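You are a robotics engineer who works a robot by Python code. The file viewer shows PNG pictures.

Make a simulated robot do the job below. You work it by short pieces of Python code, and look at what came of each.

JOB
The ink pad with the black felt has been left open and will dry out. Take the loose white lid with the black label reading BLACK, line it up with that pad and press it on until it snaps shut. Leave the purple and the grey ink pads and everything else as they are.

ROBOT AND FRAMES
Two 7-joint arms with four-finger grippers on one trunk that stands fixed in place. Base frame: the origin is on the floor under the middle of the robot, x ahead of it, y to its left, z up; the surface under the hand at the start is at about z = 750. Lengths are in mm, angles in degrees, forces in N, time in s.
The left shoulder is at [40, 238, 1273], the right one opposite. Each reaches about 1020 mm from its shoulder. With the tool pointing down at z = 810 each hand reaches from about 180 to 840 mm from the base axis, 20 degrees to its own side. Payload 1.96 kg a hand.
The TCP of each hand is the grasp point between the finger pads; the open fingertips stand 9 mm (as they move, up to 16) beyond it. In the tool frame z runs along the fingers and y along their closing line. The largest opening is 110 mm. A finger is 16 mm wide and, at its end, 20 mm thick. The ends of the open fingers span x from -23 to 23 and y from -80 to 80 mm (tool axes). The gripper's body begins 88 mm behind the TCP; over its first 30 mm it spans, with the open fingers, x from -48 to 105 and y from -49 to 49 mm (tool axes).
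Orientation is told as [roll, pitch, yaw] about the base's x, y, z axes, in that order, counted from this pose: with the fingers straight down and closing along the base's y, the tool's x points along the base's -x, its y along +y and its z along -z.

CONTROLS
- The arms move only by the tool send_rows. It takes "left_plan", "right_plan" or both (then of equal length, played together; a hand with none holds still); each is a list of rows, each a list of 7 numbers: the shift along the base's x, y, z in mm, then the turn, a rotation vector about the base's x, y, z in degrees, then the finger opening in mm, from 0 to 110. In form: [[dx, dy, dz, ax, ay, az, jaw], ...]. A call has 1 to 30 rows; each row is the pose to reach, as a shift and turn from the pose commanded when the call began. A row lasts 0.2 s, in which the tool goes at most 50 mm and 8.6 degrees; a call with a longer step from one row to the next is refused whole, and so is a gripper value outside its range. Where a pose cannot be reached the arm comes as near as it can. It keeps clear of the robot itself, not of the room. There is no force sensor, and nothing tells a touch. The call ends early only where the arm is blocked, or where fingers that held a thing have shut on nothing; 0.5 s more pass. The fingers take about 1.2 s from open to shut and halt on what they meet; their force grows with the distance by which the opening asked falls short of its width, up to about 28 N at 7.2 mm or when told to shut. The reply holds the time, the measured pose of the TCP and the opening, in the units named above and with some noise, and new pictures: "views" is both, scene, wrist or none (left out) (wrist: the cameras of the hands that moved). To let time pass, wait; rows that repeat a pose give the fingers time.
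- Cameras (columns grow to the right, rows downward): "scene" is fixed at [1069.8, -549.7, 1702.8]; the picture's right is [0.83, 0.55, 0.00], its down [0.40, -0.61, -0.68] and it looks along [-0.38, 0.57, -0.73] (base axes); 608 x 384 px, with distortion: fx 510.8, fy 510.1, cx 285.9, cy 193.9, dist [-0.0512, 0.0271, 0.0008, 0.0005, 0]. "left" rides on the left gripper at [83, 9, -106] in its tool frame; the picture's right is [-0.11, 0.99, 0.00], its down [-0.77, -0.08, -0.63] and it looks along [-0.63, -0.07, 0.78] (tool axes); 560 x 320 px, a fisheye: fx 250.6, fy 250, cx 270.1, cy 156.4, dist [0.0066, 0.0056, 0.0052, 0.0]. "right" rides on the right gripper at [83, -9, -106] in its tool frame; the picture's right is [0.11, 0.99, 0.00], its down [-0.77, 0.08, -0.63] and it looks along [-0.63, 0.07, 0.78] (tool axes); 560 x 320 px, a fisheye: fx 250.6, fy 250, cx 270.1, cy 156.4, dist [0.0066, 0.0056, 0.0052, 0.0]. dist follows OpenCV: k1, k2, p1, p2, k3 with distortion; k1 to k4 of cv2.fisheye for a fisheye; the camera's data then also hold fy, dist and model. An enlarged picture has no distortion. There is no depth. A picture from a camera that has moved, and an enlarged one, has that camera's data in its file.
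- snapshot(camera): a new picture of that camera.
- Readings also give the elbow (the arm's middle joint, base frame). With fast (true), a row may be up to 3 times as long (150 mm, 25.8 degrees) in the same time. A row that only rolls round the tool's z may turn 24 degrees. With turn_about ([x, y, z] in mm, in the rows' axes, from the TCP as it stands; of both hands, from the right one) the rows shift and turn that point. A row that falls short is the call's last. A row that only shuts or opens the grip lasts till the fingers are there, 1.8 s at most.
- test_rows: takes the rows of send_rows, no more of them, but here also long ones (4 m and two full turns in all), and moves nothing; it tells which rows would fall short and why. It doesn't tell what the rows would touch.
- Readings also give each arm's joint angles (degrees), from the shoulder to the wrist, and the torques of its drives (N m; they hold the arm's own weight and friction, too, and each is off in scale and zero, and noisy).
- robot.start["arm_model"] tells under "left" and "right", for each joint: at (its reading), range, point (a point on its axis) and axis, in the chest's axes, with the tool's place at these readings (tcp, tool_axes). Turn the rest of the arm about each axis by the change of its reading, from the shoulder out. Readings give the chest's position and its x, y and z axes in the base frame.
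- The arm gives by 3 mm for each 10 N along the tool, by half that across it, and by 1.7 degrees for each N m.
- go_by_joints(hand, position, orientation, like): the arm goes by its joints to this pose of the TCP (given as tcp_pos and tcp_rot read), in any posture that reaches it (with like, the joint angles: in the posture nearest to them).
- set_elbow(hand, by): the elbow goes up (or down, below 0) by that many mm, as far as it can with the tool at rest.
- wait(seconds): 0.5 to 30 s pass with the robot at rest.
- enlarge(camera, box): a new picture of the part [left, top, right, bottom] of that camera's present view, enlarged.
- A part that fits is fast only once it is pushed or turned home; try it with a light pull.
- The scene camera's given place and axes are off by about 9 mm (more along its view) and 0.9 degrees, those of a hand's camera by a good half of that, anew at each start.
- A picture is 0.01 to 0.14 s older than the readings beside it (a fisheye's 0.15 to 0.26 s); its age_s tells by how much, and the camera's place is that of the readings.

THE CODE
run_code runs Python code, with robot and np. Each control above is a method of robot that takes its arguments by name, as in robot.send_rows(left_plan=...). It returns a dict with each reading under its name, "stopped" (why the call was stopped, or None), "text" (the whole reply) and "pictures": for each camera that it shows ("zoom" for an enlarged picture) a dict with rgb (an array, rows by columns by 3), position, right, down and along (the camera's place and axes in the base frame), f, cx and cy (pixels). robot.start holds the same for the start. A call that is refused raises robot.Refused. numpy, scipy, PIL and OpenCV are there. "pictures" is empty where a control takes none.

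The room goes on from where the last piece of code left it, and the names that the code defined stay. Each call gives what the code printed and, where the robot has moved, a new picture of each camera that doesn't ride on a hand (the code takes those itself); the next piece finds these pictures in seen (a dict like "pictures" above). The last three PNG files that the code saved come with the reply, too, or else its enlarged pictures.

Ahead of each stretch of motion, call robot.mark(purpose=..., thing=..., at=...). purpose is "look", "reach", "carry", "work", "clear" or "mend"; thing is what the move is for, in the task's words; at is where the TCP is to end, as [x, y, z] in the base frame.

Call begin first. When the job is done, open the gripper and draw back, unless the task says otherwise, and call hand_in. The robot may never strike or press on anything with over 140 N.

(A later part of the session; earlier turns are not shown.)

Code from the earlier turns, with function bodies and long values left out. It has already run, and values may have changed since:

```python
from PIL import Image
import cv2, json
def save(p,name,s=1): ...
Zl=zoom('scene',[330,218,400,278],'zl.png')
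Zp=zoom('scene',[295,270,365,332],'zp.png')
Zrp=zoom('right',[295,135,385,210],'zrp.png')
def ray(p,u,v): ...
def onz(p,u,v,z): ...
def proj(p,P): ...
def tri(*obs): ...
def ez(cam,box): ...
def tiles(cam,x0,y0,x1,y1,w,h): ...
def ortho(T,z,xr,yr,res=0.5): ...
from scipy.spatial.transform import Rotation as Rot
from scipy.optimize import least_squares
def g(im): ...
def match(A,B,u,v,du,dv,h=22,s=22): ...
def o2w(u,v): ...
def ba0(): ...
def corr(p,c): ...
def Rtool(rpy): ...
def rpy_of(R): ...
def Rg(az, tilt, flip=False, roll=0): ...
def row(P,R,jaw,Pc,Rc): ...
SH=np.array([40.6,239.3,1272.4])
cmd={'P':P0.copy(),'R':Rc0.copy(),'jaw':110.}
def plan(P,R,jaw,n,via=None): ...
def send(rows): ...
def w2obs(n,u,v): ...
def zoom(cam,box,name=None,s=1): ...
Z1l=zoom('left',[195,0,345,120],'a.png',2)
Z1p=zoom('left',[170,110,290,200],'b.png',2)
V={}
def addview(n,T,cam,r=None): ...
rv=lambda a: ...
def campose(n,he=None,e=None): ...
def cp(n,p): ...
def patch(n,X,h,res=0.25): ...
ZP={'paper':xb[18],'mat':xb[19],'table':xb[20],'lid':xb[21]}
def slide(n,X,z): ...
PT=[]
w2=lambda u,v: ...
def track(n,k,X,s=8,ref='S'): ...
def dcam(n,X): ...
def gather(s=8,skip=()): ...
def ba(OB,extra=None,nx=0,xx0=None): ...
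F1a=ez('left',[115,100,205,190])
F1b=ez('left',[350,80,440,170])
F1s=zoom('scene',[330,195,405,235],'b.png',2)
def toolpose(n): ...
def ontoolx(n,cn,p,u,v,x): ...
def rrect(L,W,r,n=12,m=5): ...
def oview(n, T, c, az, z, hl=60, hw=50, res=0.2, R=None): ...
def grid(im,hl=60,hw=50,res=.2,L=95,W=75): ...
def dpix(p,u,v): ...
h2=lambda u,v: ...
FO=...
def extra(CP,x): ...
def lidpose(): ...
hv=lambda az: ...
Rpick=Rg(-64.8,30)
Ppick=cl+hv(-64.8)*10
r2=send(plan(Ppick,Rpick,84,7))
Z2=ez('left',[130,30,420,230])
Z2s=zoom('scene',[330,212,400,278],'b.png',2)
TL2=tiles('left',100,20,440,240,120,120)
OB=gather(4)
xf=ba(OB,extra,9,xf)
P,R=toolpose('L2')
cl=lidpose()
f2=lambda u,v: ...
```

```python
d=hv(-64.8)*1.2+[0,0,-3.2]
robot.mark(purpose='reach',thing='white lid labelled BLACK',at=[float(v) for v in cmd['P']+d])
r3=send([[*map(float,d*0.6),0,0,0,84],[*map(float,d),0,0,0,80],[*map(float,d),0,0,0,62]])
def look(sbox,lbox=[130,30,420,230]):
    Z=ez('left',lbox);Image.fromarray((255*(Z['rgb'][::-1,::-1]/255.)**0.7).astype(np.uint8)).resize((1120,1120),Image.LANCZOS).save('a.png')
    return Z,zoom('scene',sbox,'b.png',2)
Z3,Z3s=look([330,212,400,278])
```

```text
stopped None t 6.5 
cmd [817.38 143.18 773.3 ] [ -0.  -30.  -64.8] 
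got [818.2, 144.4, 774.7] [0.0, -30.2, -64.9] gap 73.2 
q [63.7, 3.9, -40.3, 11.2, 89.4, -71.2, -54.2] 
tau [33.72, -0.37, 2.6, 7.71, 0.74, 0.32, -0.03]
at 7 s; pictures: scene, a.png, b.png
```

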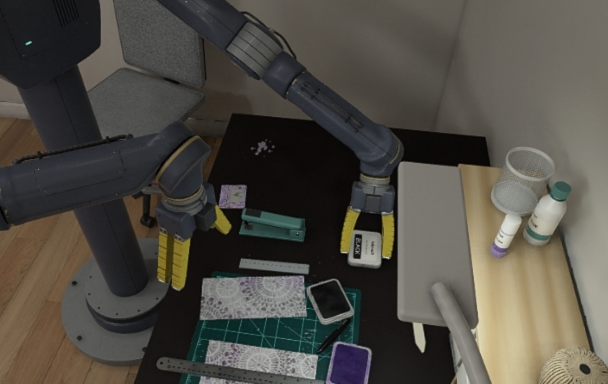

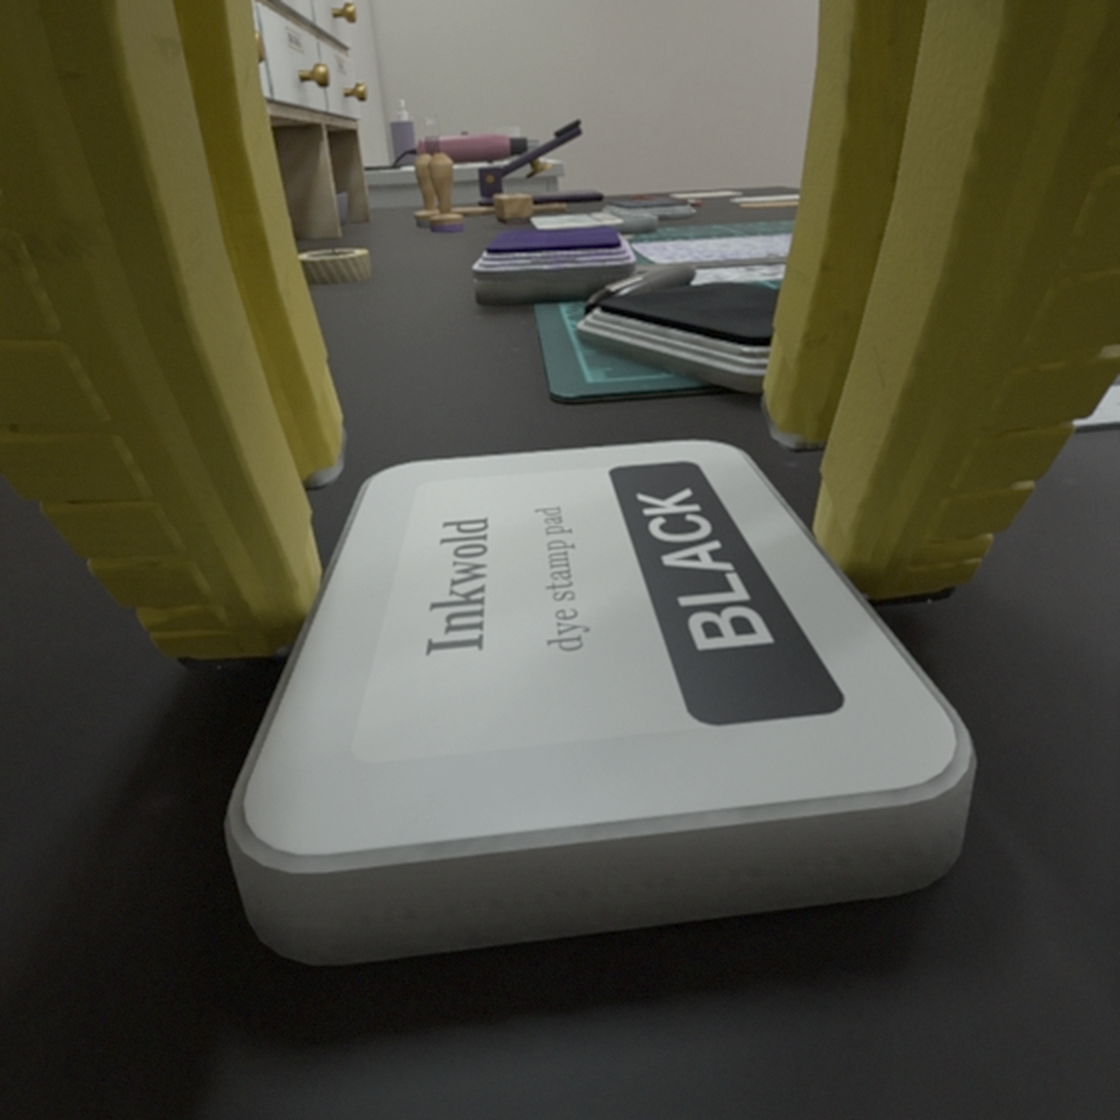

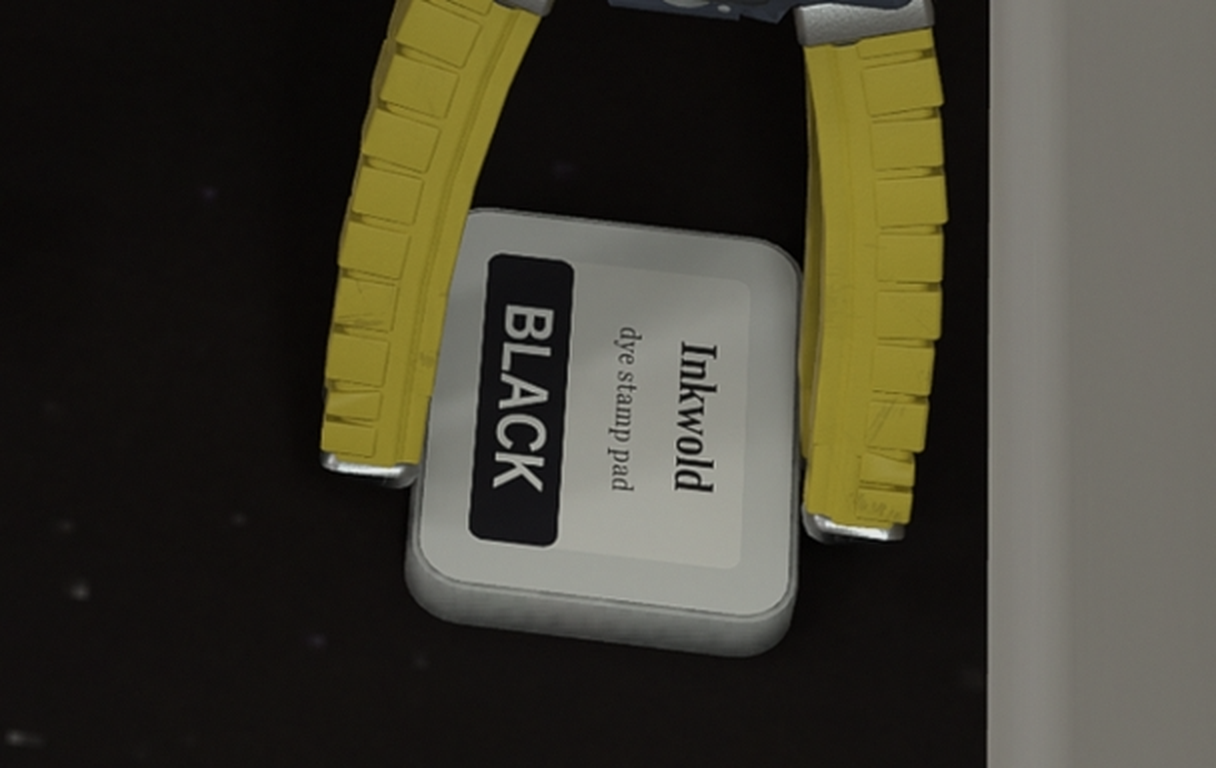

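```python
from scipy.ndimage import map_coordinates,gaussian_filter1d
def edge(n,p,X,N,sign,rng=2.0):
    # strongest edge along N through X; sign +1: gets brighter outward
    t=np.arange(-rng,rng+.01,0.05);q=cp(n,p);uv=proj(q,X+t[:,None]*N)
    G=cv2.cvtColor(p['rgb'],cv2.COLOR_RGB2GRAY).astype(float)
    a=gaussian_filter1d(map_coordinates(G,[uv[:,1],uv[:,0]],order=1),5,order=1,mode='nearest')*sign;i=a.argmax()
    return ray(q,*uv[i]),a[i],t[i]
A=np.array([onz(cp('S',Zp),*uv,ZP['mat']+7) for uv in [(152,105),(345,48),(460,274),(255,340)]]);cpad=A.mean(0)
xp=np.array([cpad[0],cpad[1],-36.3,41,30.5,ZP['mat']+12.5,ZP['mat']+15.5])
E=[('S',Zp,(1,0),5),('S',Zp,(0,-1),5),('R',Zrp,(0,-1),5),('R',Zrp,(-1,0),5),('L1',Z1p,(-1,0),5),('L1',Z1p,(0,1),5),('S',Zp,(-1,0),6),('S',Zp,(0,1),6),('R',Zrp,(1,0),6)]
for it,rng in enumerate((3.5,1.5,1)):
    M=[];Rp=rv([0,0,xp[2]])
    for n,p,N,zi in E:
        for t in (np.linspace(-20,15,15) if N[0] else np.linspace(-30,30,15)):
            l=np.array([N[0]*xp[3],t,0]) if N[0] else np.array([t,N[1]*xp[4],0])
            (o,d),a,tt=edge(n,p,Rp@l+[xp[0],xp[1],xp[zi]],Rp@[*N,0],1,rng);M.append((o,d,N,zi))
    def rs(x):
        Rp=rv([0,0,x[2]]);return np.array([(Rp.T@(o+d*(x[zi]-o[2])/d[2]-[x[0],x[1],0]))[:2]@N-(x[3] if N[0] else x[4]) for o,d,N,zi in M])
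    s=least_squares(rs,xp,loss='soft_l1',f_scale=.2);xp=s.x;print(xp,s.fun.reshape(9,-1).mean(1),s.fun.std())
Image.fromarray(np.hstack([grid(oview(n,p,xp[:2],xp[2],ZP['mat']+6),L=96,W=74) for n,p in(('S',Zp),('R',Zrp),('L1',Z1p))])).save('b.png')
```

```text
[816.54 -14.64 -36.3   40.31  31.29 764.76 766.78] [ 0.04 -0.02  0.02 -0.02 -0.01 -0.01  0.03  0.01 -0.04] 0.04770714023262501
[816.53 -14.64 -36.28  40.32  31.29 764.77 766.76] [ 0.04 -0.03  0.03 -0.03  0.01 -0.03  0.02  0.03 -0.04] 0.05586593520296695
[816.53 -14.64 -36.28  40.31  31.29 764.77 766.77] [ 0.04 -0.03  0.03 -0.03  0.   -0.03  0.02  0.02 -0.04] 0.055125880050090045
at 7 s; pictures: b.png
```

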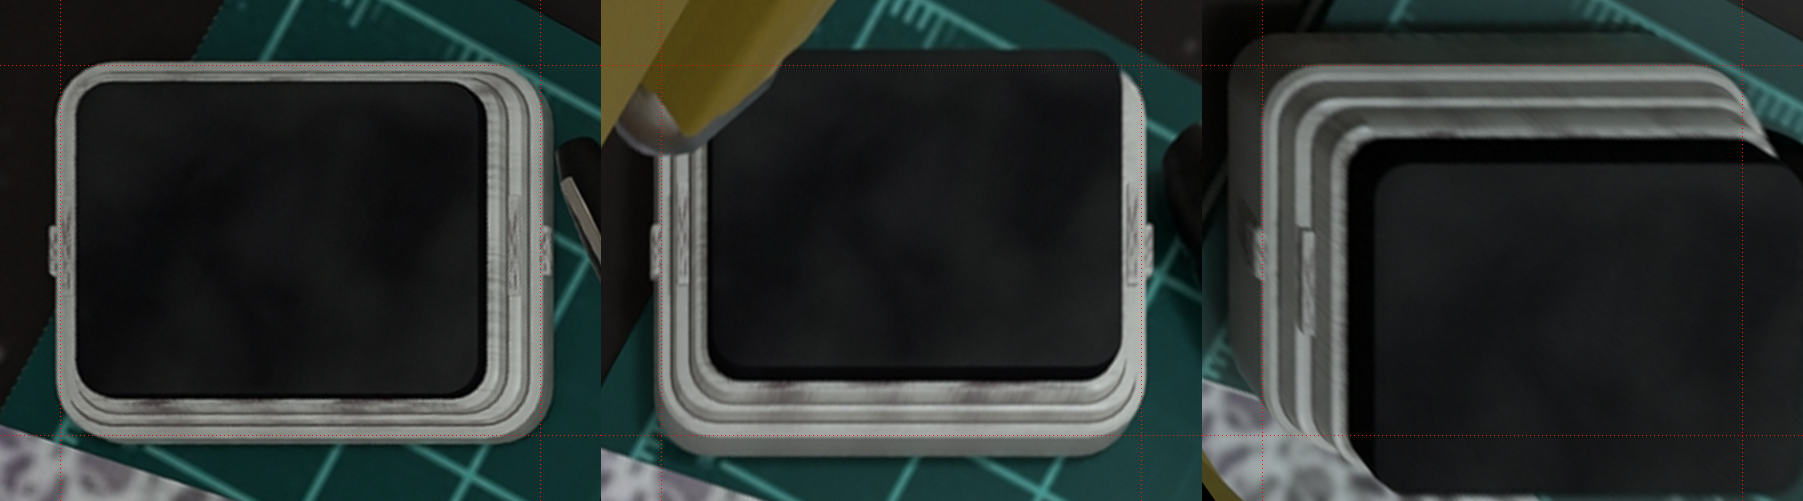

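```python
cl=lidpose();xl=np.array([cl[0],cl[1],-64.8,46.9,35.8])
E=[('L1',Z1l,N) for N in((1,0),(-1,0),(0,1),(0,-1))]+[('S',Zl,N) for N in((1,0),(0,-1))]
for rng in(0.6,0.4):
    M=[];Rp=rv([0,0,xl[2]])
    for n,p,N in E:
        for t in (np.linspace(-22,22,15) if N[0] else np.linspace(-33,33,15)):
            l=np.array([N[0]*xl[3],t,0]) if N[0] else np.array([t,N[1]*xl[4],0])
            (o,d),a,tt=edge(n,p,Rp@l+[xl[0],xl[1],ZP['lid']],Rp@[*N,0],-1,rng);M.append((o,d,N))
    def rs(x):
        Rp=rv([0,0,x[2]]);return np.array([(Rp.T@(o+d*(ZP['lid']-o[2])/d[2]-[x[0],x[1],0]))[:2]@N-(x[3] if N[0] else x[4]) for o,d,N in M])
    s=least_squares(rs,xl,loss='soft_l1',f_scale=.1);xl=s.x;print(xl,s.fun.reshape(6,-1).mean(1),s.fun.std())
LID0=(np.array([xl[0],xl[1],ZP['lid']]),rv([0,0,xl[2]]))
dyaw=xp[2]-xl[2];Rz=rv([0,0,dyaw])
Phov=np.array([xp[0],xp[1],ZP['lid']+23])+Rz@(cmd['P']-LID0[0]);Rhov=Rz@cmd['R']
LID_IN=(cmd['R'].T@(LID0[0]-cmd['P']),cmd['R'].T@LID0[1])
rows=plan(Phov,Rhov,62,13,via=[cmd['P']+[0,0,65],Phov+[0,0,45]])
t=robot.test_rows(left_plan=rows)['text'];print(Phov,t)
if t.startswith('every') and abs(dyaw-28.5)<1:
    robot.mark(purpose='carry',thing='white lid labelled BLACK',at=[float(v) for v in Phov])
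    r4=send(rows)
    Z4,Z4s=look([292,262,366,330])
```

```text
[812.96 152.78 -64.85  46.74  35.53] [ 0.17 -0.    0.    0.06 -0.19 -0.06] 0.11309476412197199
[812.97 152.76 -64.86  46.73  35.54] [ 0.12 -0.   -0.    0.06 -0.12 -0.08] 0.08502646943859686
[824.99 -20.95 796.3 ] every row is in reach
stopped None t 9.6 
cmd [824.99 -20.95 796.3 ] [  0.   -30.   -36.22] 
got [826.3, -20.6, 796.2] [0.1, -30.2, -36.2] gap 73.2 
q [58.6, -2.6, -52.0, 34.4, 62.7, -62.1, 8.0] 
tau [34.02, -4.24, 5.08, 8.47, 0.37, 0.53, -0.1]
at 10 s; pictures: scene, a.png, b.png
```

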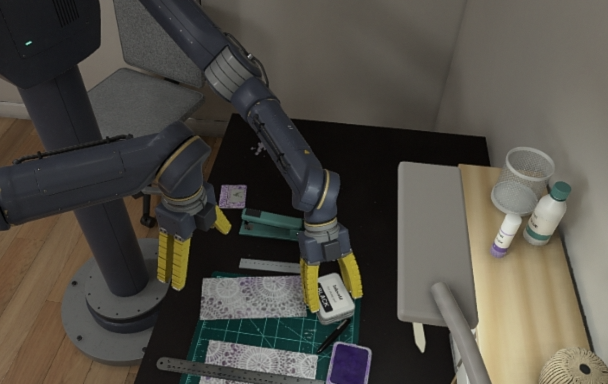

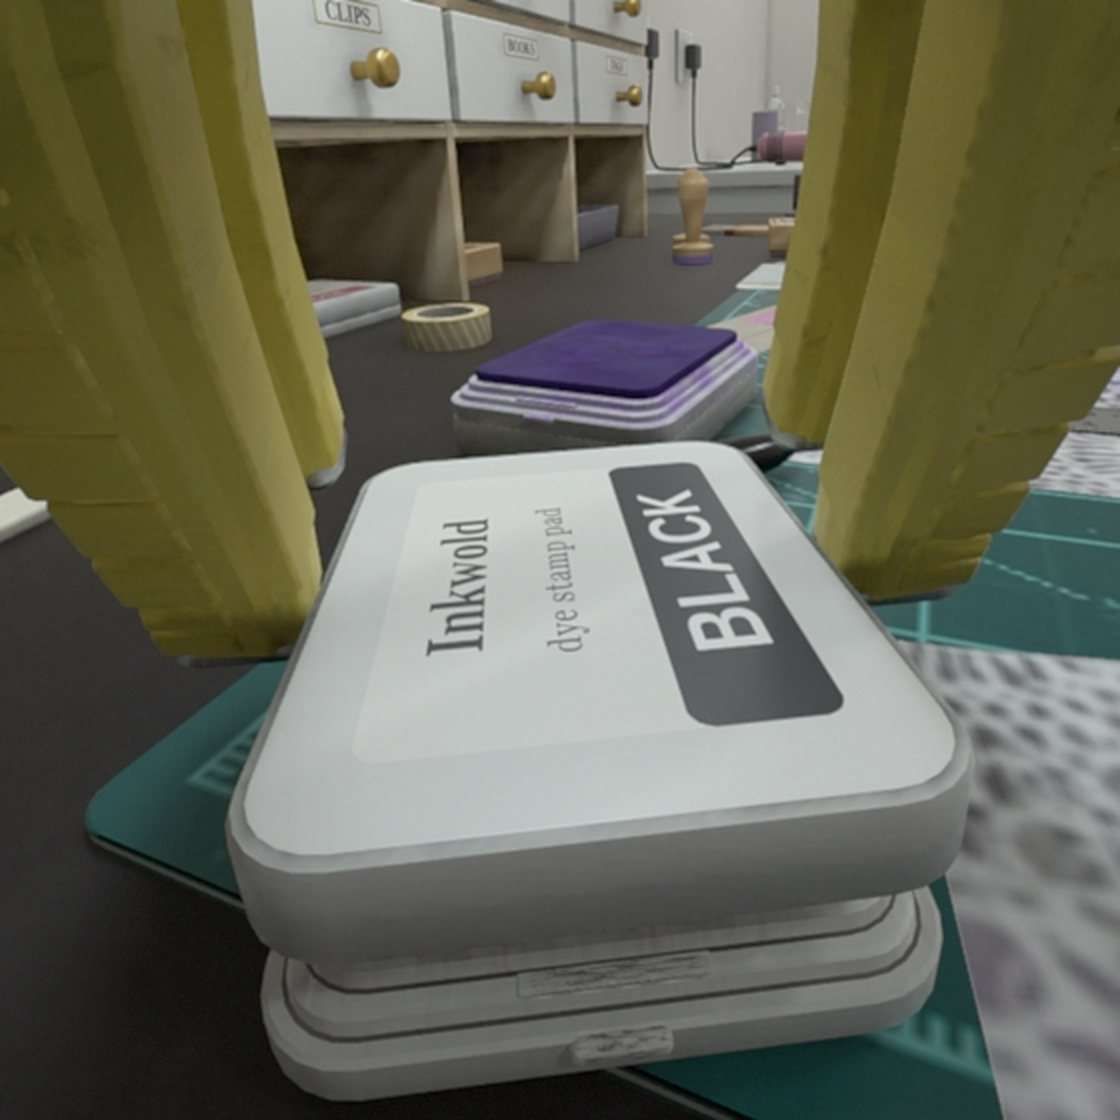

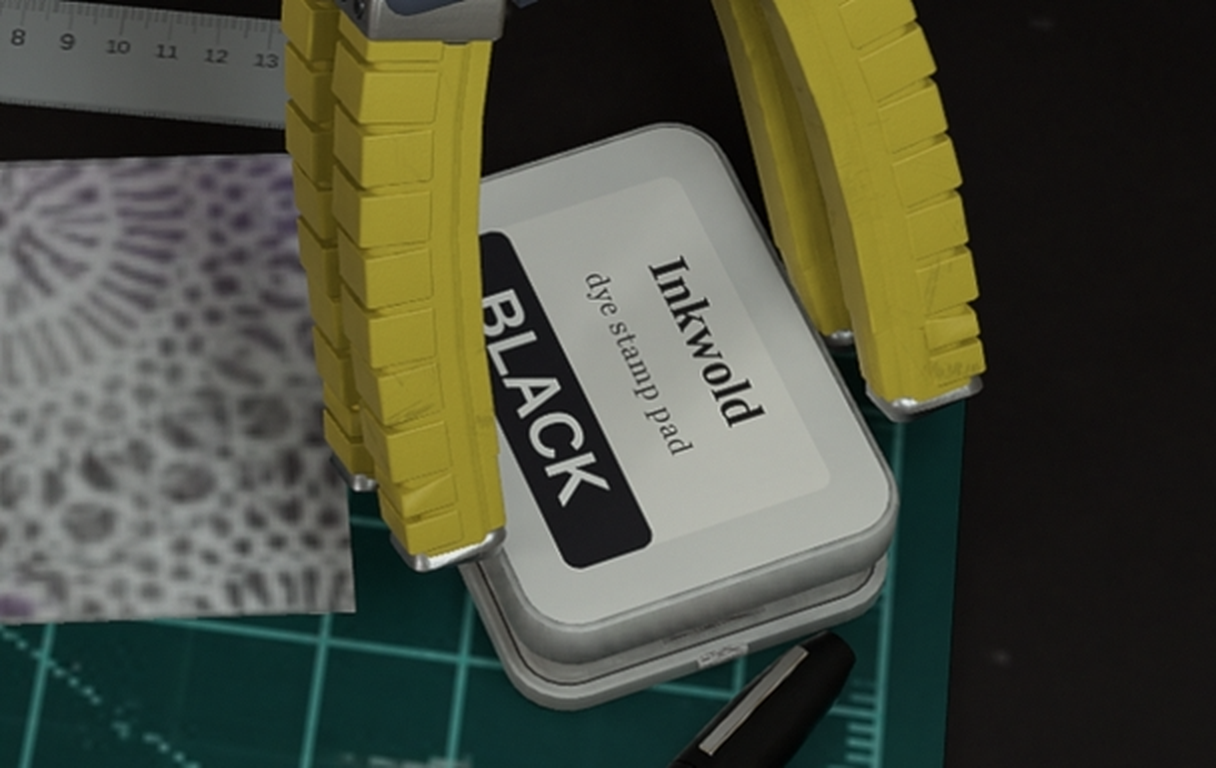

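```python
REFP=[('paper',np.array([x,y,ZP['paper']])) for x,y in[(775,-58),(760,-50),(750,-35),(745,-60),(740,-15),(765,-72),(730,-30)]]
REFP+=[(k,X) for k,X in PT if k in('mat','table') and X[0]>740]
REFP+=[('mat',slide('S',w2(u,v),ZP['mat'])) for u,v in[(750,270),(1045,385),(1080,450),(1110,355),(820,235),(1130,375)]]
def localize(n,r):
    addview(n,tiles('left',60,0,500,240,130,130),'left',r)
    for s_ in(5,2):
        ob=[]
        for k,X in REFP:
            Y=track(n,k,X,s_)
            if Y is not None:ob.append((X,dcam(n,Y)))
        def rs(e):
            o,A=campose(n,None,e);return np.concatenate([e[:3]/0.7,e[3:]/0.12]+[np.cross(A.T@(X-o),d)/0.1 for X,d in ob])
        s=least_squares(rs,V[n]['e'],loss='soft_l1',f_scale=2);V[n]['e']=s.x
    print(n,len(ob),'e',s.x,'res',np.linalg.norm(s.fun[6:].reshape(-1,3),axis=1)*.1)
LP=[(-12,16),(12,16),(-12,2),(12,2),(-16,-18),(0,-18),(17,-18),(33,-13),(33,-23),(-33,-13),(-33,-23)]
def lpatch(n,p,pose,l,h):
    c=pose[0]+pose[1]@[*l,0];return cv2.GaussianBlur(g(oview(n,p,c,0,c[2],h,h,0.2,pose[1])),(0,0),1.5)
def lidtrack(views,pose):
    for s_ in(5,1.6,1):
        ob=[]
        for n,p in views:
            for l in LP:
                a=lpatch('S',Zl,LID0,l,7);b=lpatch(n,p,pose,l,7+s_)
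                c=cv2.matchTemplate(b,a,cv2.TM_CCOEFF_NORMED);j,i=np.unravel_index(c.argmax(),c.shape);m=c.shape[0]-1
                if min(i,j)==0 or max(i,j)==m or c.max()<0.92:continue
                sx=(c[j,i-1]-c[j,i+1])/(2*(c[j,i-1]-2*c[j,i]+c[j,i+1])); sy=(c[j-1,i]-c[j+1,i])/(2*(c[j-1,i]-2*c[j,i]+c[j+1,i]))
                Y=pose[0]+pose[1]@[l[0]+(i+sx-m/2)*.2,l[1]-(j+sy-m/2)*.2,0];o,_=campose(n);ob.append((l,o,(Y-o)/np.linalg.norm(Y-o),n))
        rs=lambda x:np.concatenate([np.cross(pose[0]+x[:3]+rv(x[3:])@pose[1]@[*l,0]-o,d) for l,o,d,n in ob])
        s=least_squares(rs,np.zeros(6),loss='soft_l1',f_scale=.1);pose=(pose[0]+s.x[:3],rv(s.x[3:])@pose[1])
    Rp=rv([0,0,xp[2]])
    print([sum(o[3]==n for o in ob) for n,_ in views],'rms',round(s.fun.std(),3),'lid top in pad frame',Rp.T@(pose[0]-[xp[0],xp[1],0]),'rot',Rot.from_matrix(Rp.T@pose[1]).as_rotvec(degrees=True))
    return pose
guess=lambda:(cmd['P']+cmd['R']@LID_IN[0],cmd['R']@LID_IN[1])
localize('L4',r4)
LID4=lidtrack([('S',Z4s),('L4',Z4)],guess())
_=lidtrack([('L4',Z4)],LID4)
Z4n=ez('left',[140,0,400,130])
Image.fromarray(np.hstack([grid(oview(n,p,xp[:2],xp[2],759.5),L=96,W=74) for n,p in(('S',Z4s),('L4',Z4n))])).resize((1803,751)).save('b.png')
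```

```text
L4 5 e [-0.4  -1.89 -0.05  0.    0.07  0.13] res [0.12 0.14 0.05 0.42 0.04]
[8, 10] rms 0.08 lid top in pad frame [  1.03  -0.62 784.6 ] rot [0.03 0.03 0.36]
[11] rms 0.017 lid top in pad frame [  0.33  -0.63 785.  ] rot [0.06 0.23 0.33]
at 10 s; pictures: b.png
```

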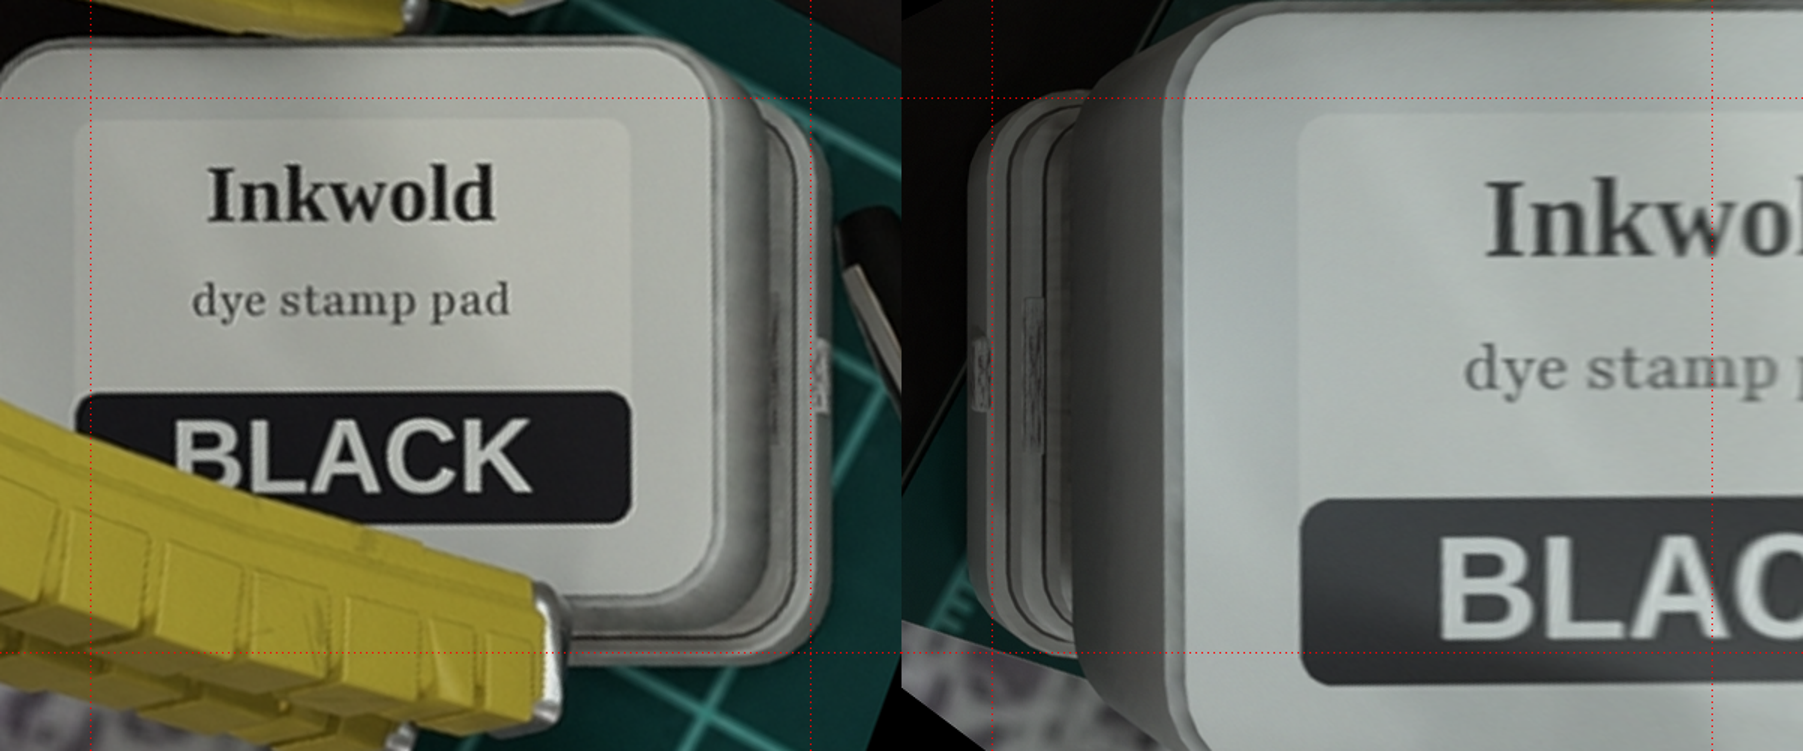

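```python
Rp=rv([0,0,xp[2]])
P=cmd['P']+Rp@[-0.8,0.6,-10.3];R=rv([0,0,-0.3])@cmd['R']
robot.mark(purpose='carry',thing='white lid labelled BLACK',at=[float(v) for v in P])
r5=send(plan(P,R,62,4,via=[P+[0,0,6]]))
Z5,Z5s=look([292,262,366,330],[130,10,420,210])
localize('L5',r5)
LID5=lidtrack([('S',Z5s),('L5',Z5)],guess())
```

```text
stopped None t 10.6 
cmd [824.7  -19.99 786.  ] [  0.   -30.   -36.52] 
got [824.6, -19.4, 787.9] [0.0, -30.2, -36.2] gap 73.2 
q [58.3, -3.2, -51.9, 32.4, 62.5, -60.4, 6.2] 
tau [34.46, -4.82, 4.58, 8.33, 0.22, 0.45, 0.03]
L5 7 e [-0.58 -0.86  0.27  0.06  0.1   0.07] res [0.25 0.11 0.05 0.16 0.3  0.09 0.06]
[8, 10] rms 0.052 lid top in pad frame [ -0.12  -0.03 774.53] rot [-0.03  0.07  0.25]
at 11 s; pictures: scene, a.png, b.png
```

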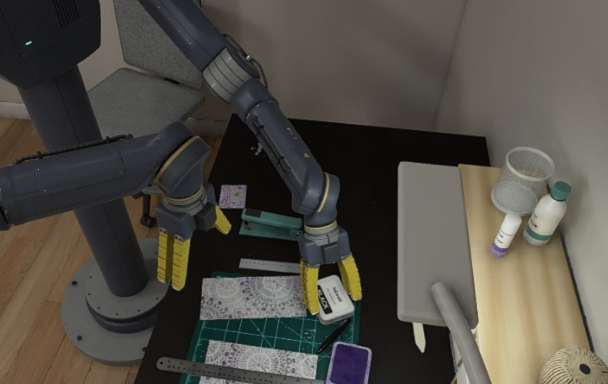

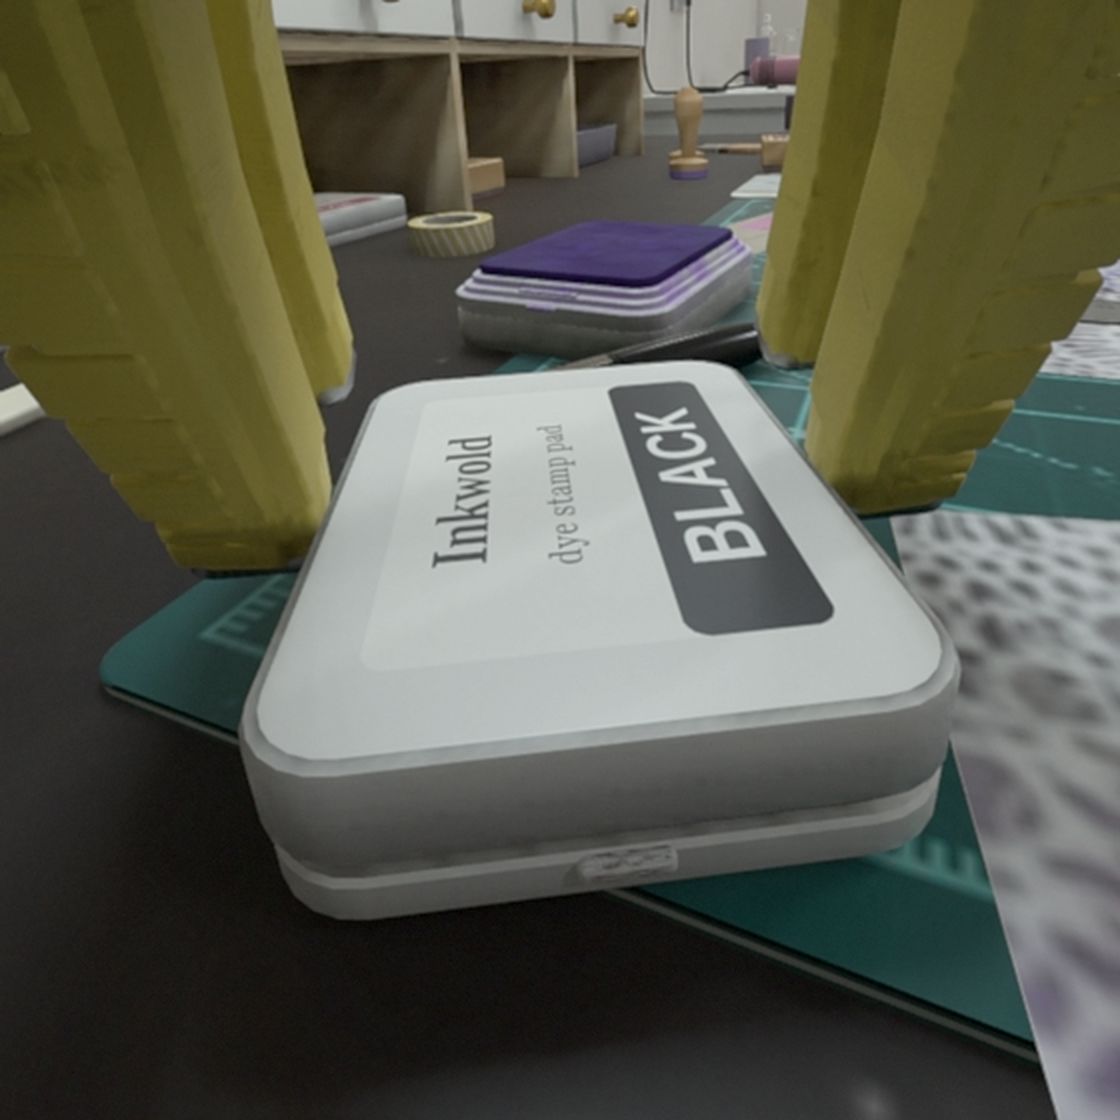

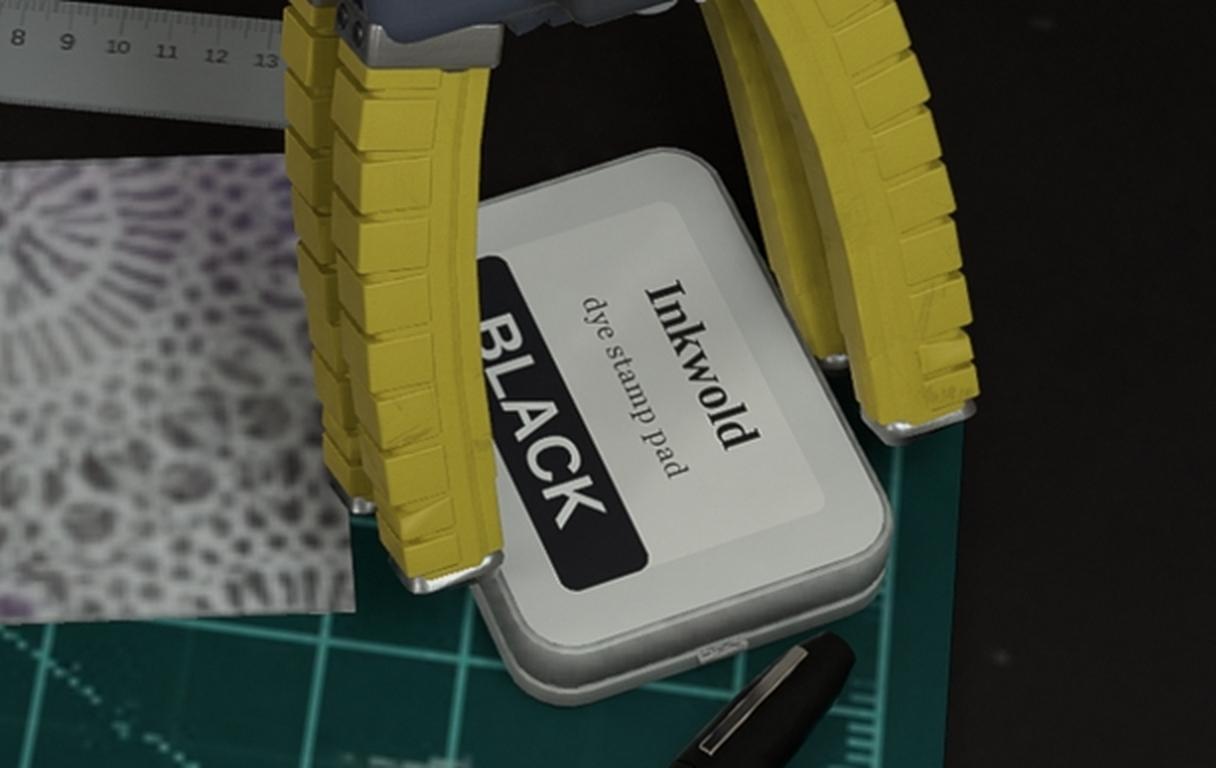

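```python
h=hv(xp[2])
rows=[[*map(float,h*f+[0,0,-z]),0,0,0,62] for f,z in[(0,2),(0.3,4.5),(0.9,7),(1.3,9),(1.5,10)]]
robot.mark(purpose='work',thing='white lid labelled BLACK onto the black ink pad',at=[float(v) for v in cmd['P']+rows[-1][:3]])
r6=send(rows)
Z6,Z6s=look([292,262,366,330],[130,10,420,210])
localize('L6',r6)
LID6=lidtrack([('S',Z6s),('L6',Z6)],(LID5[0]-[0,0,3],LID5[1]))
```

```text
stopped None t 11.7 
cmd [825.9  -20.88 776.  ] [  0.   -30.   -36.52] 
got [826.3, -19.8, 782.8] [0.1, -30.0, -36.3] gap 73.4 
q [59.0, -4.3, -51.5, 29.3, 62.8, -59.0, 3.9] 
tau [24.95, -4.64, 3.16, 4.67, 0.18, -0.03, -0.09]
L6 7 e [-0.06 -1.11 -0.3   0.04  0.06  0.13] res [0.15 0.11 0.04 0.14 0.31 0.1  0.05]
[8, 9] rms 0.085 lid top in pad frame [  0.64   0.22 771.36] rot [-0.11  0.09  0.18]
at 12 s; pictures: scene, a.png, b.png
```

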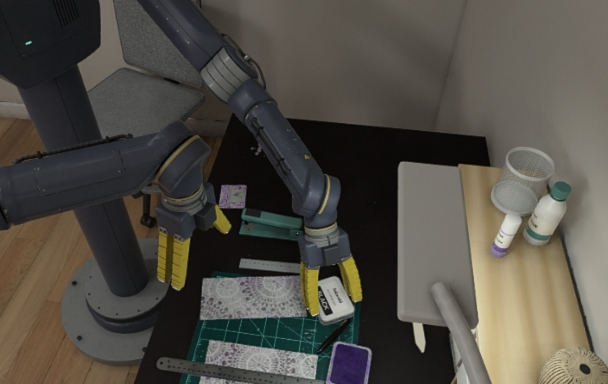

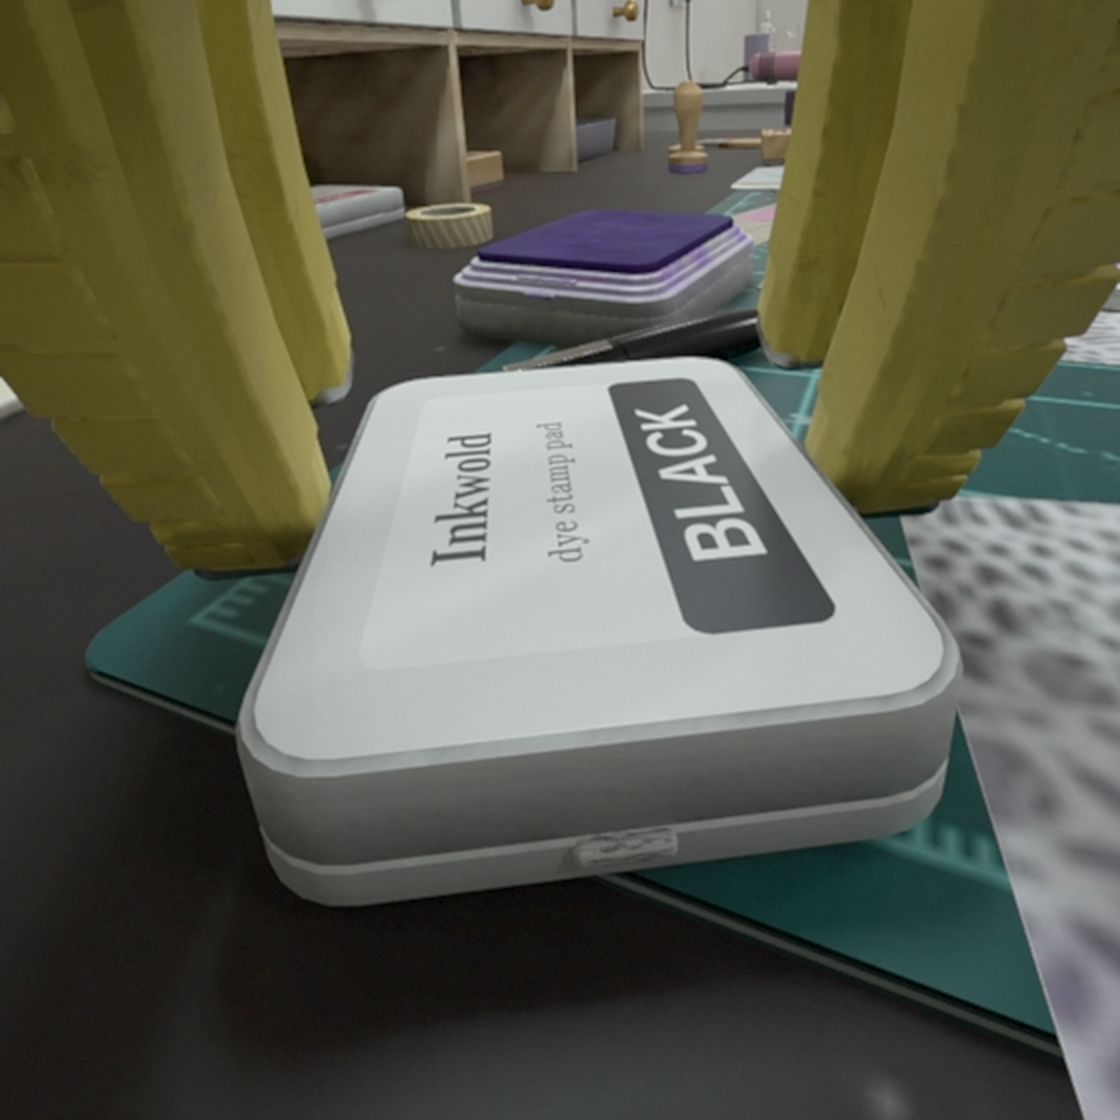

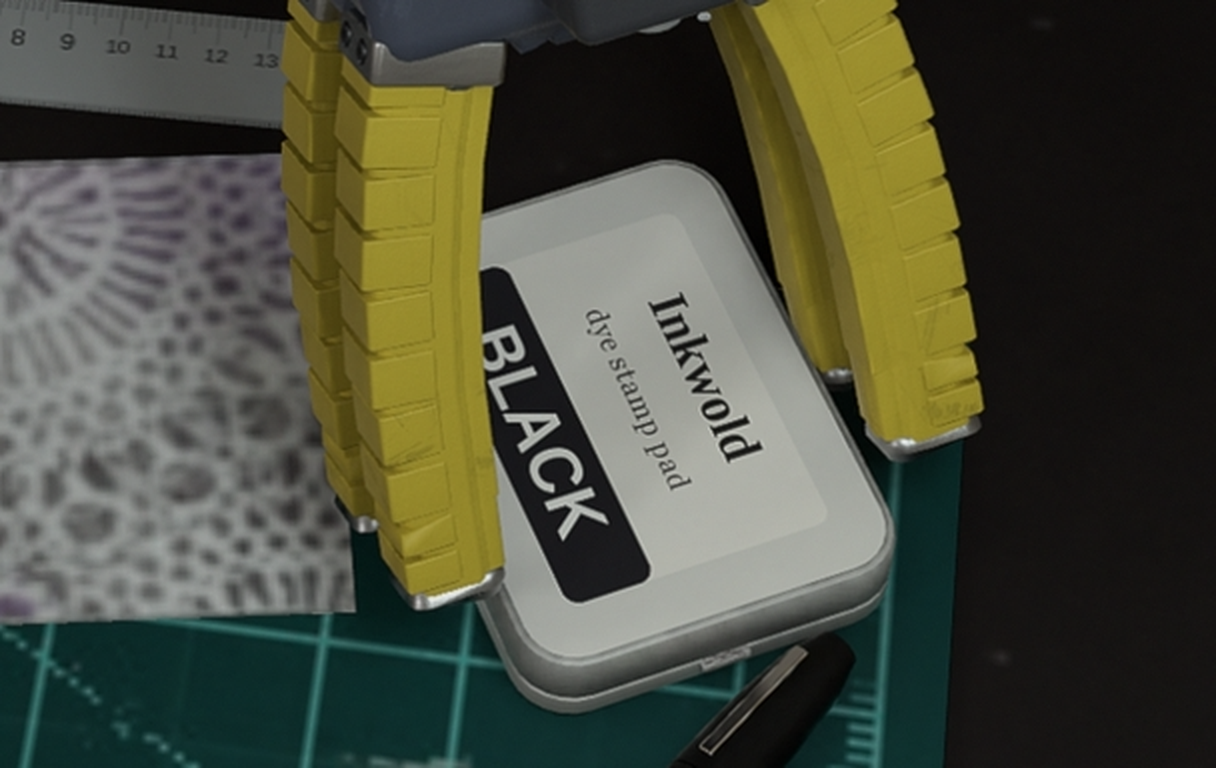

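```python
def fl(p): return (255*(p['rgb'][::-1,::-1]/255.)**0.7).astype(np.uint8)
a=ez('left',[300,10,370,80]);b=ez('left',[165,30,235,100]);c=ez('left',[295,165,355,225]);d=ez('left',[225,20,285,80])
Image.fromarray(np.vstack([np.hstack([fl(a),fl(b)]),np.hstack([fl(c),fl(d)])])).save('a.png')
Zs=zoom('scene',[312,300,362,330],'b.png',2)
```

```text
at 12 s; pictures: a.png, b.png
```

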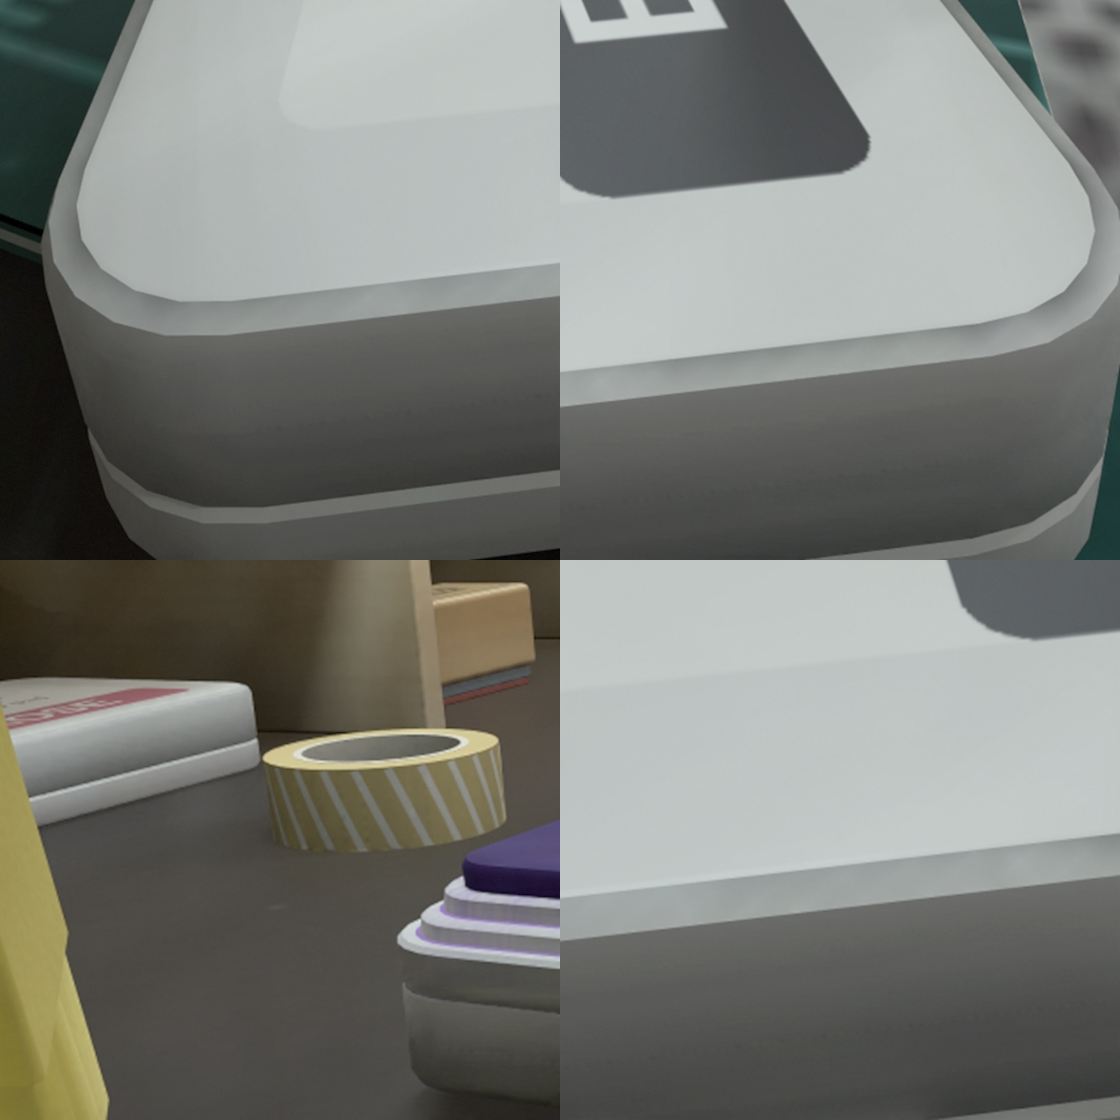

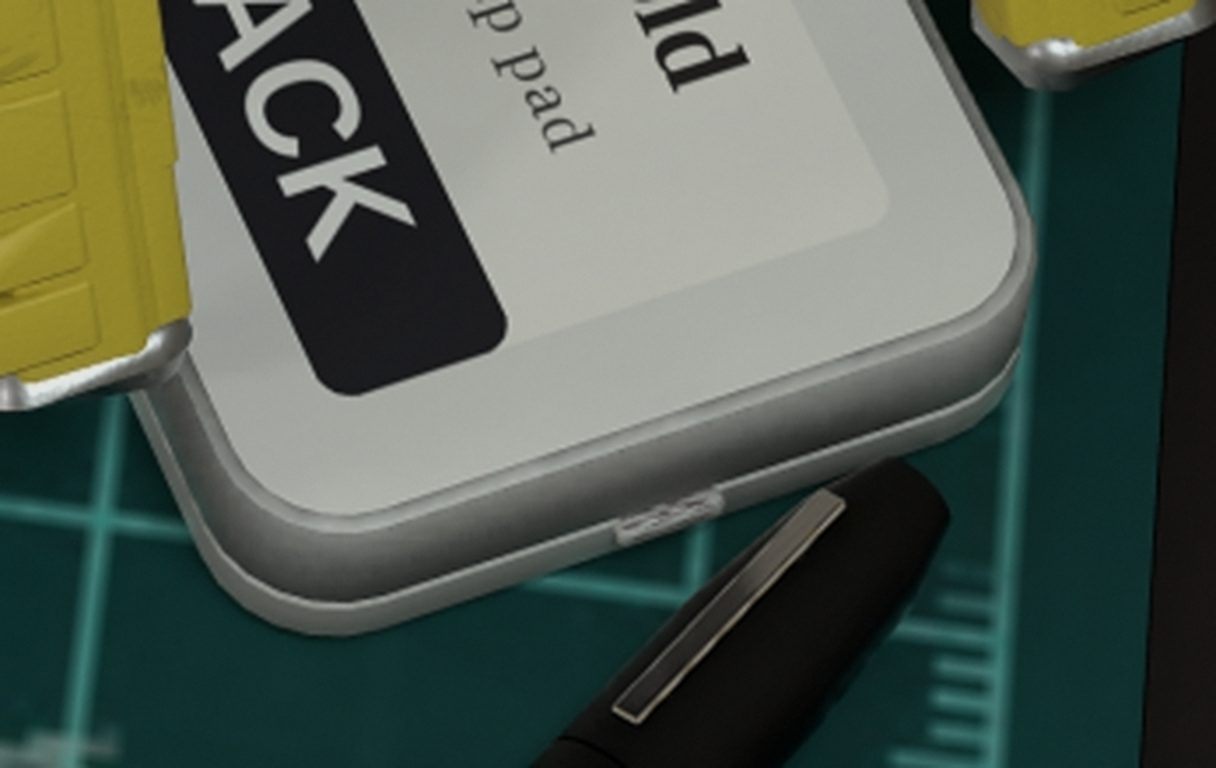

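```python
rows=[[*map(float,h*f+[0,0,z]),0,0,0,62] for f,z in[(-0.5,3),(-1.0,6.5),(-1.0,9.5),(-1.0,11.5)]]
robot.mark(purpose='work',thing='white lid labelled BLACK, light pull to check the snap',at=[float(v) for v in cmd['P']+rows[-1][:3]])
r7=send(rows)
Z7,Z7s=look([292,262,366,330],[130,10,420,210])
localize('L7',r7)
LID7=lidtrack([('S',Z7s),('L7',Z7)],(LID6[0]+[0,0,4.5],LID6[1]))
```

```text
stopped None t 12.7 
cmd [825.1  -20.29 787.5 ] [  0.   -30.   -36.52] 
got [824.7, -20.5, 786.1] [0.1, -30.1, -36.2] gap 73.4 
q [58.3, -3.3, -51.7, 32.4, 62.3, -60.5, 6.2] 
tau [34.99, -4.6, 5.4, 8.43, 0.45, 0.59, -0.08]
L7 7 e [ 0.06 -2.34 -2.55  0.04  0.05  0.04] res [0.15 0.08 0.03 0.17 0.41 0.2  0.08]
[8, 10] rms 0.082 lid top in pad frame [ -0.38  -0.31 773.84] rot [0.11 0.19 0.35]
at 13 s; pictures: scene, a.png, b.png
```

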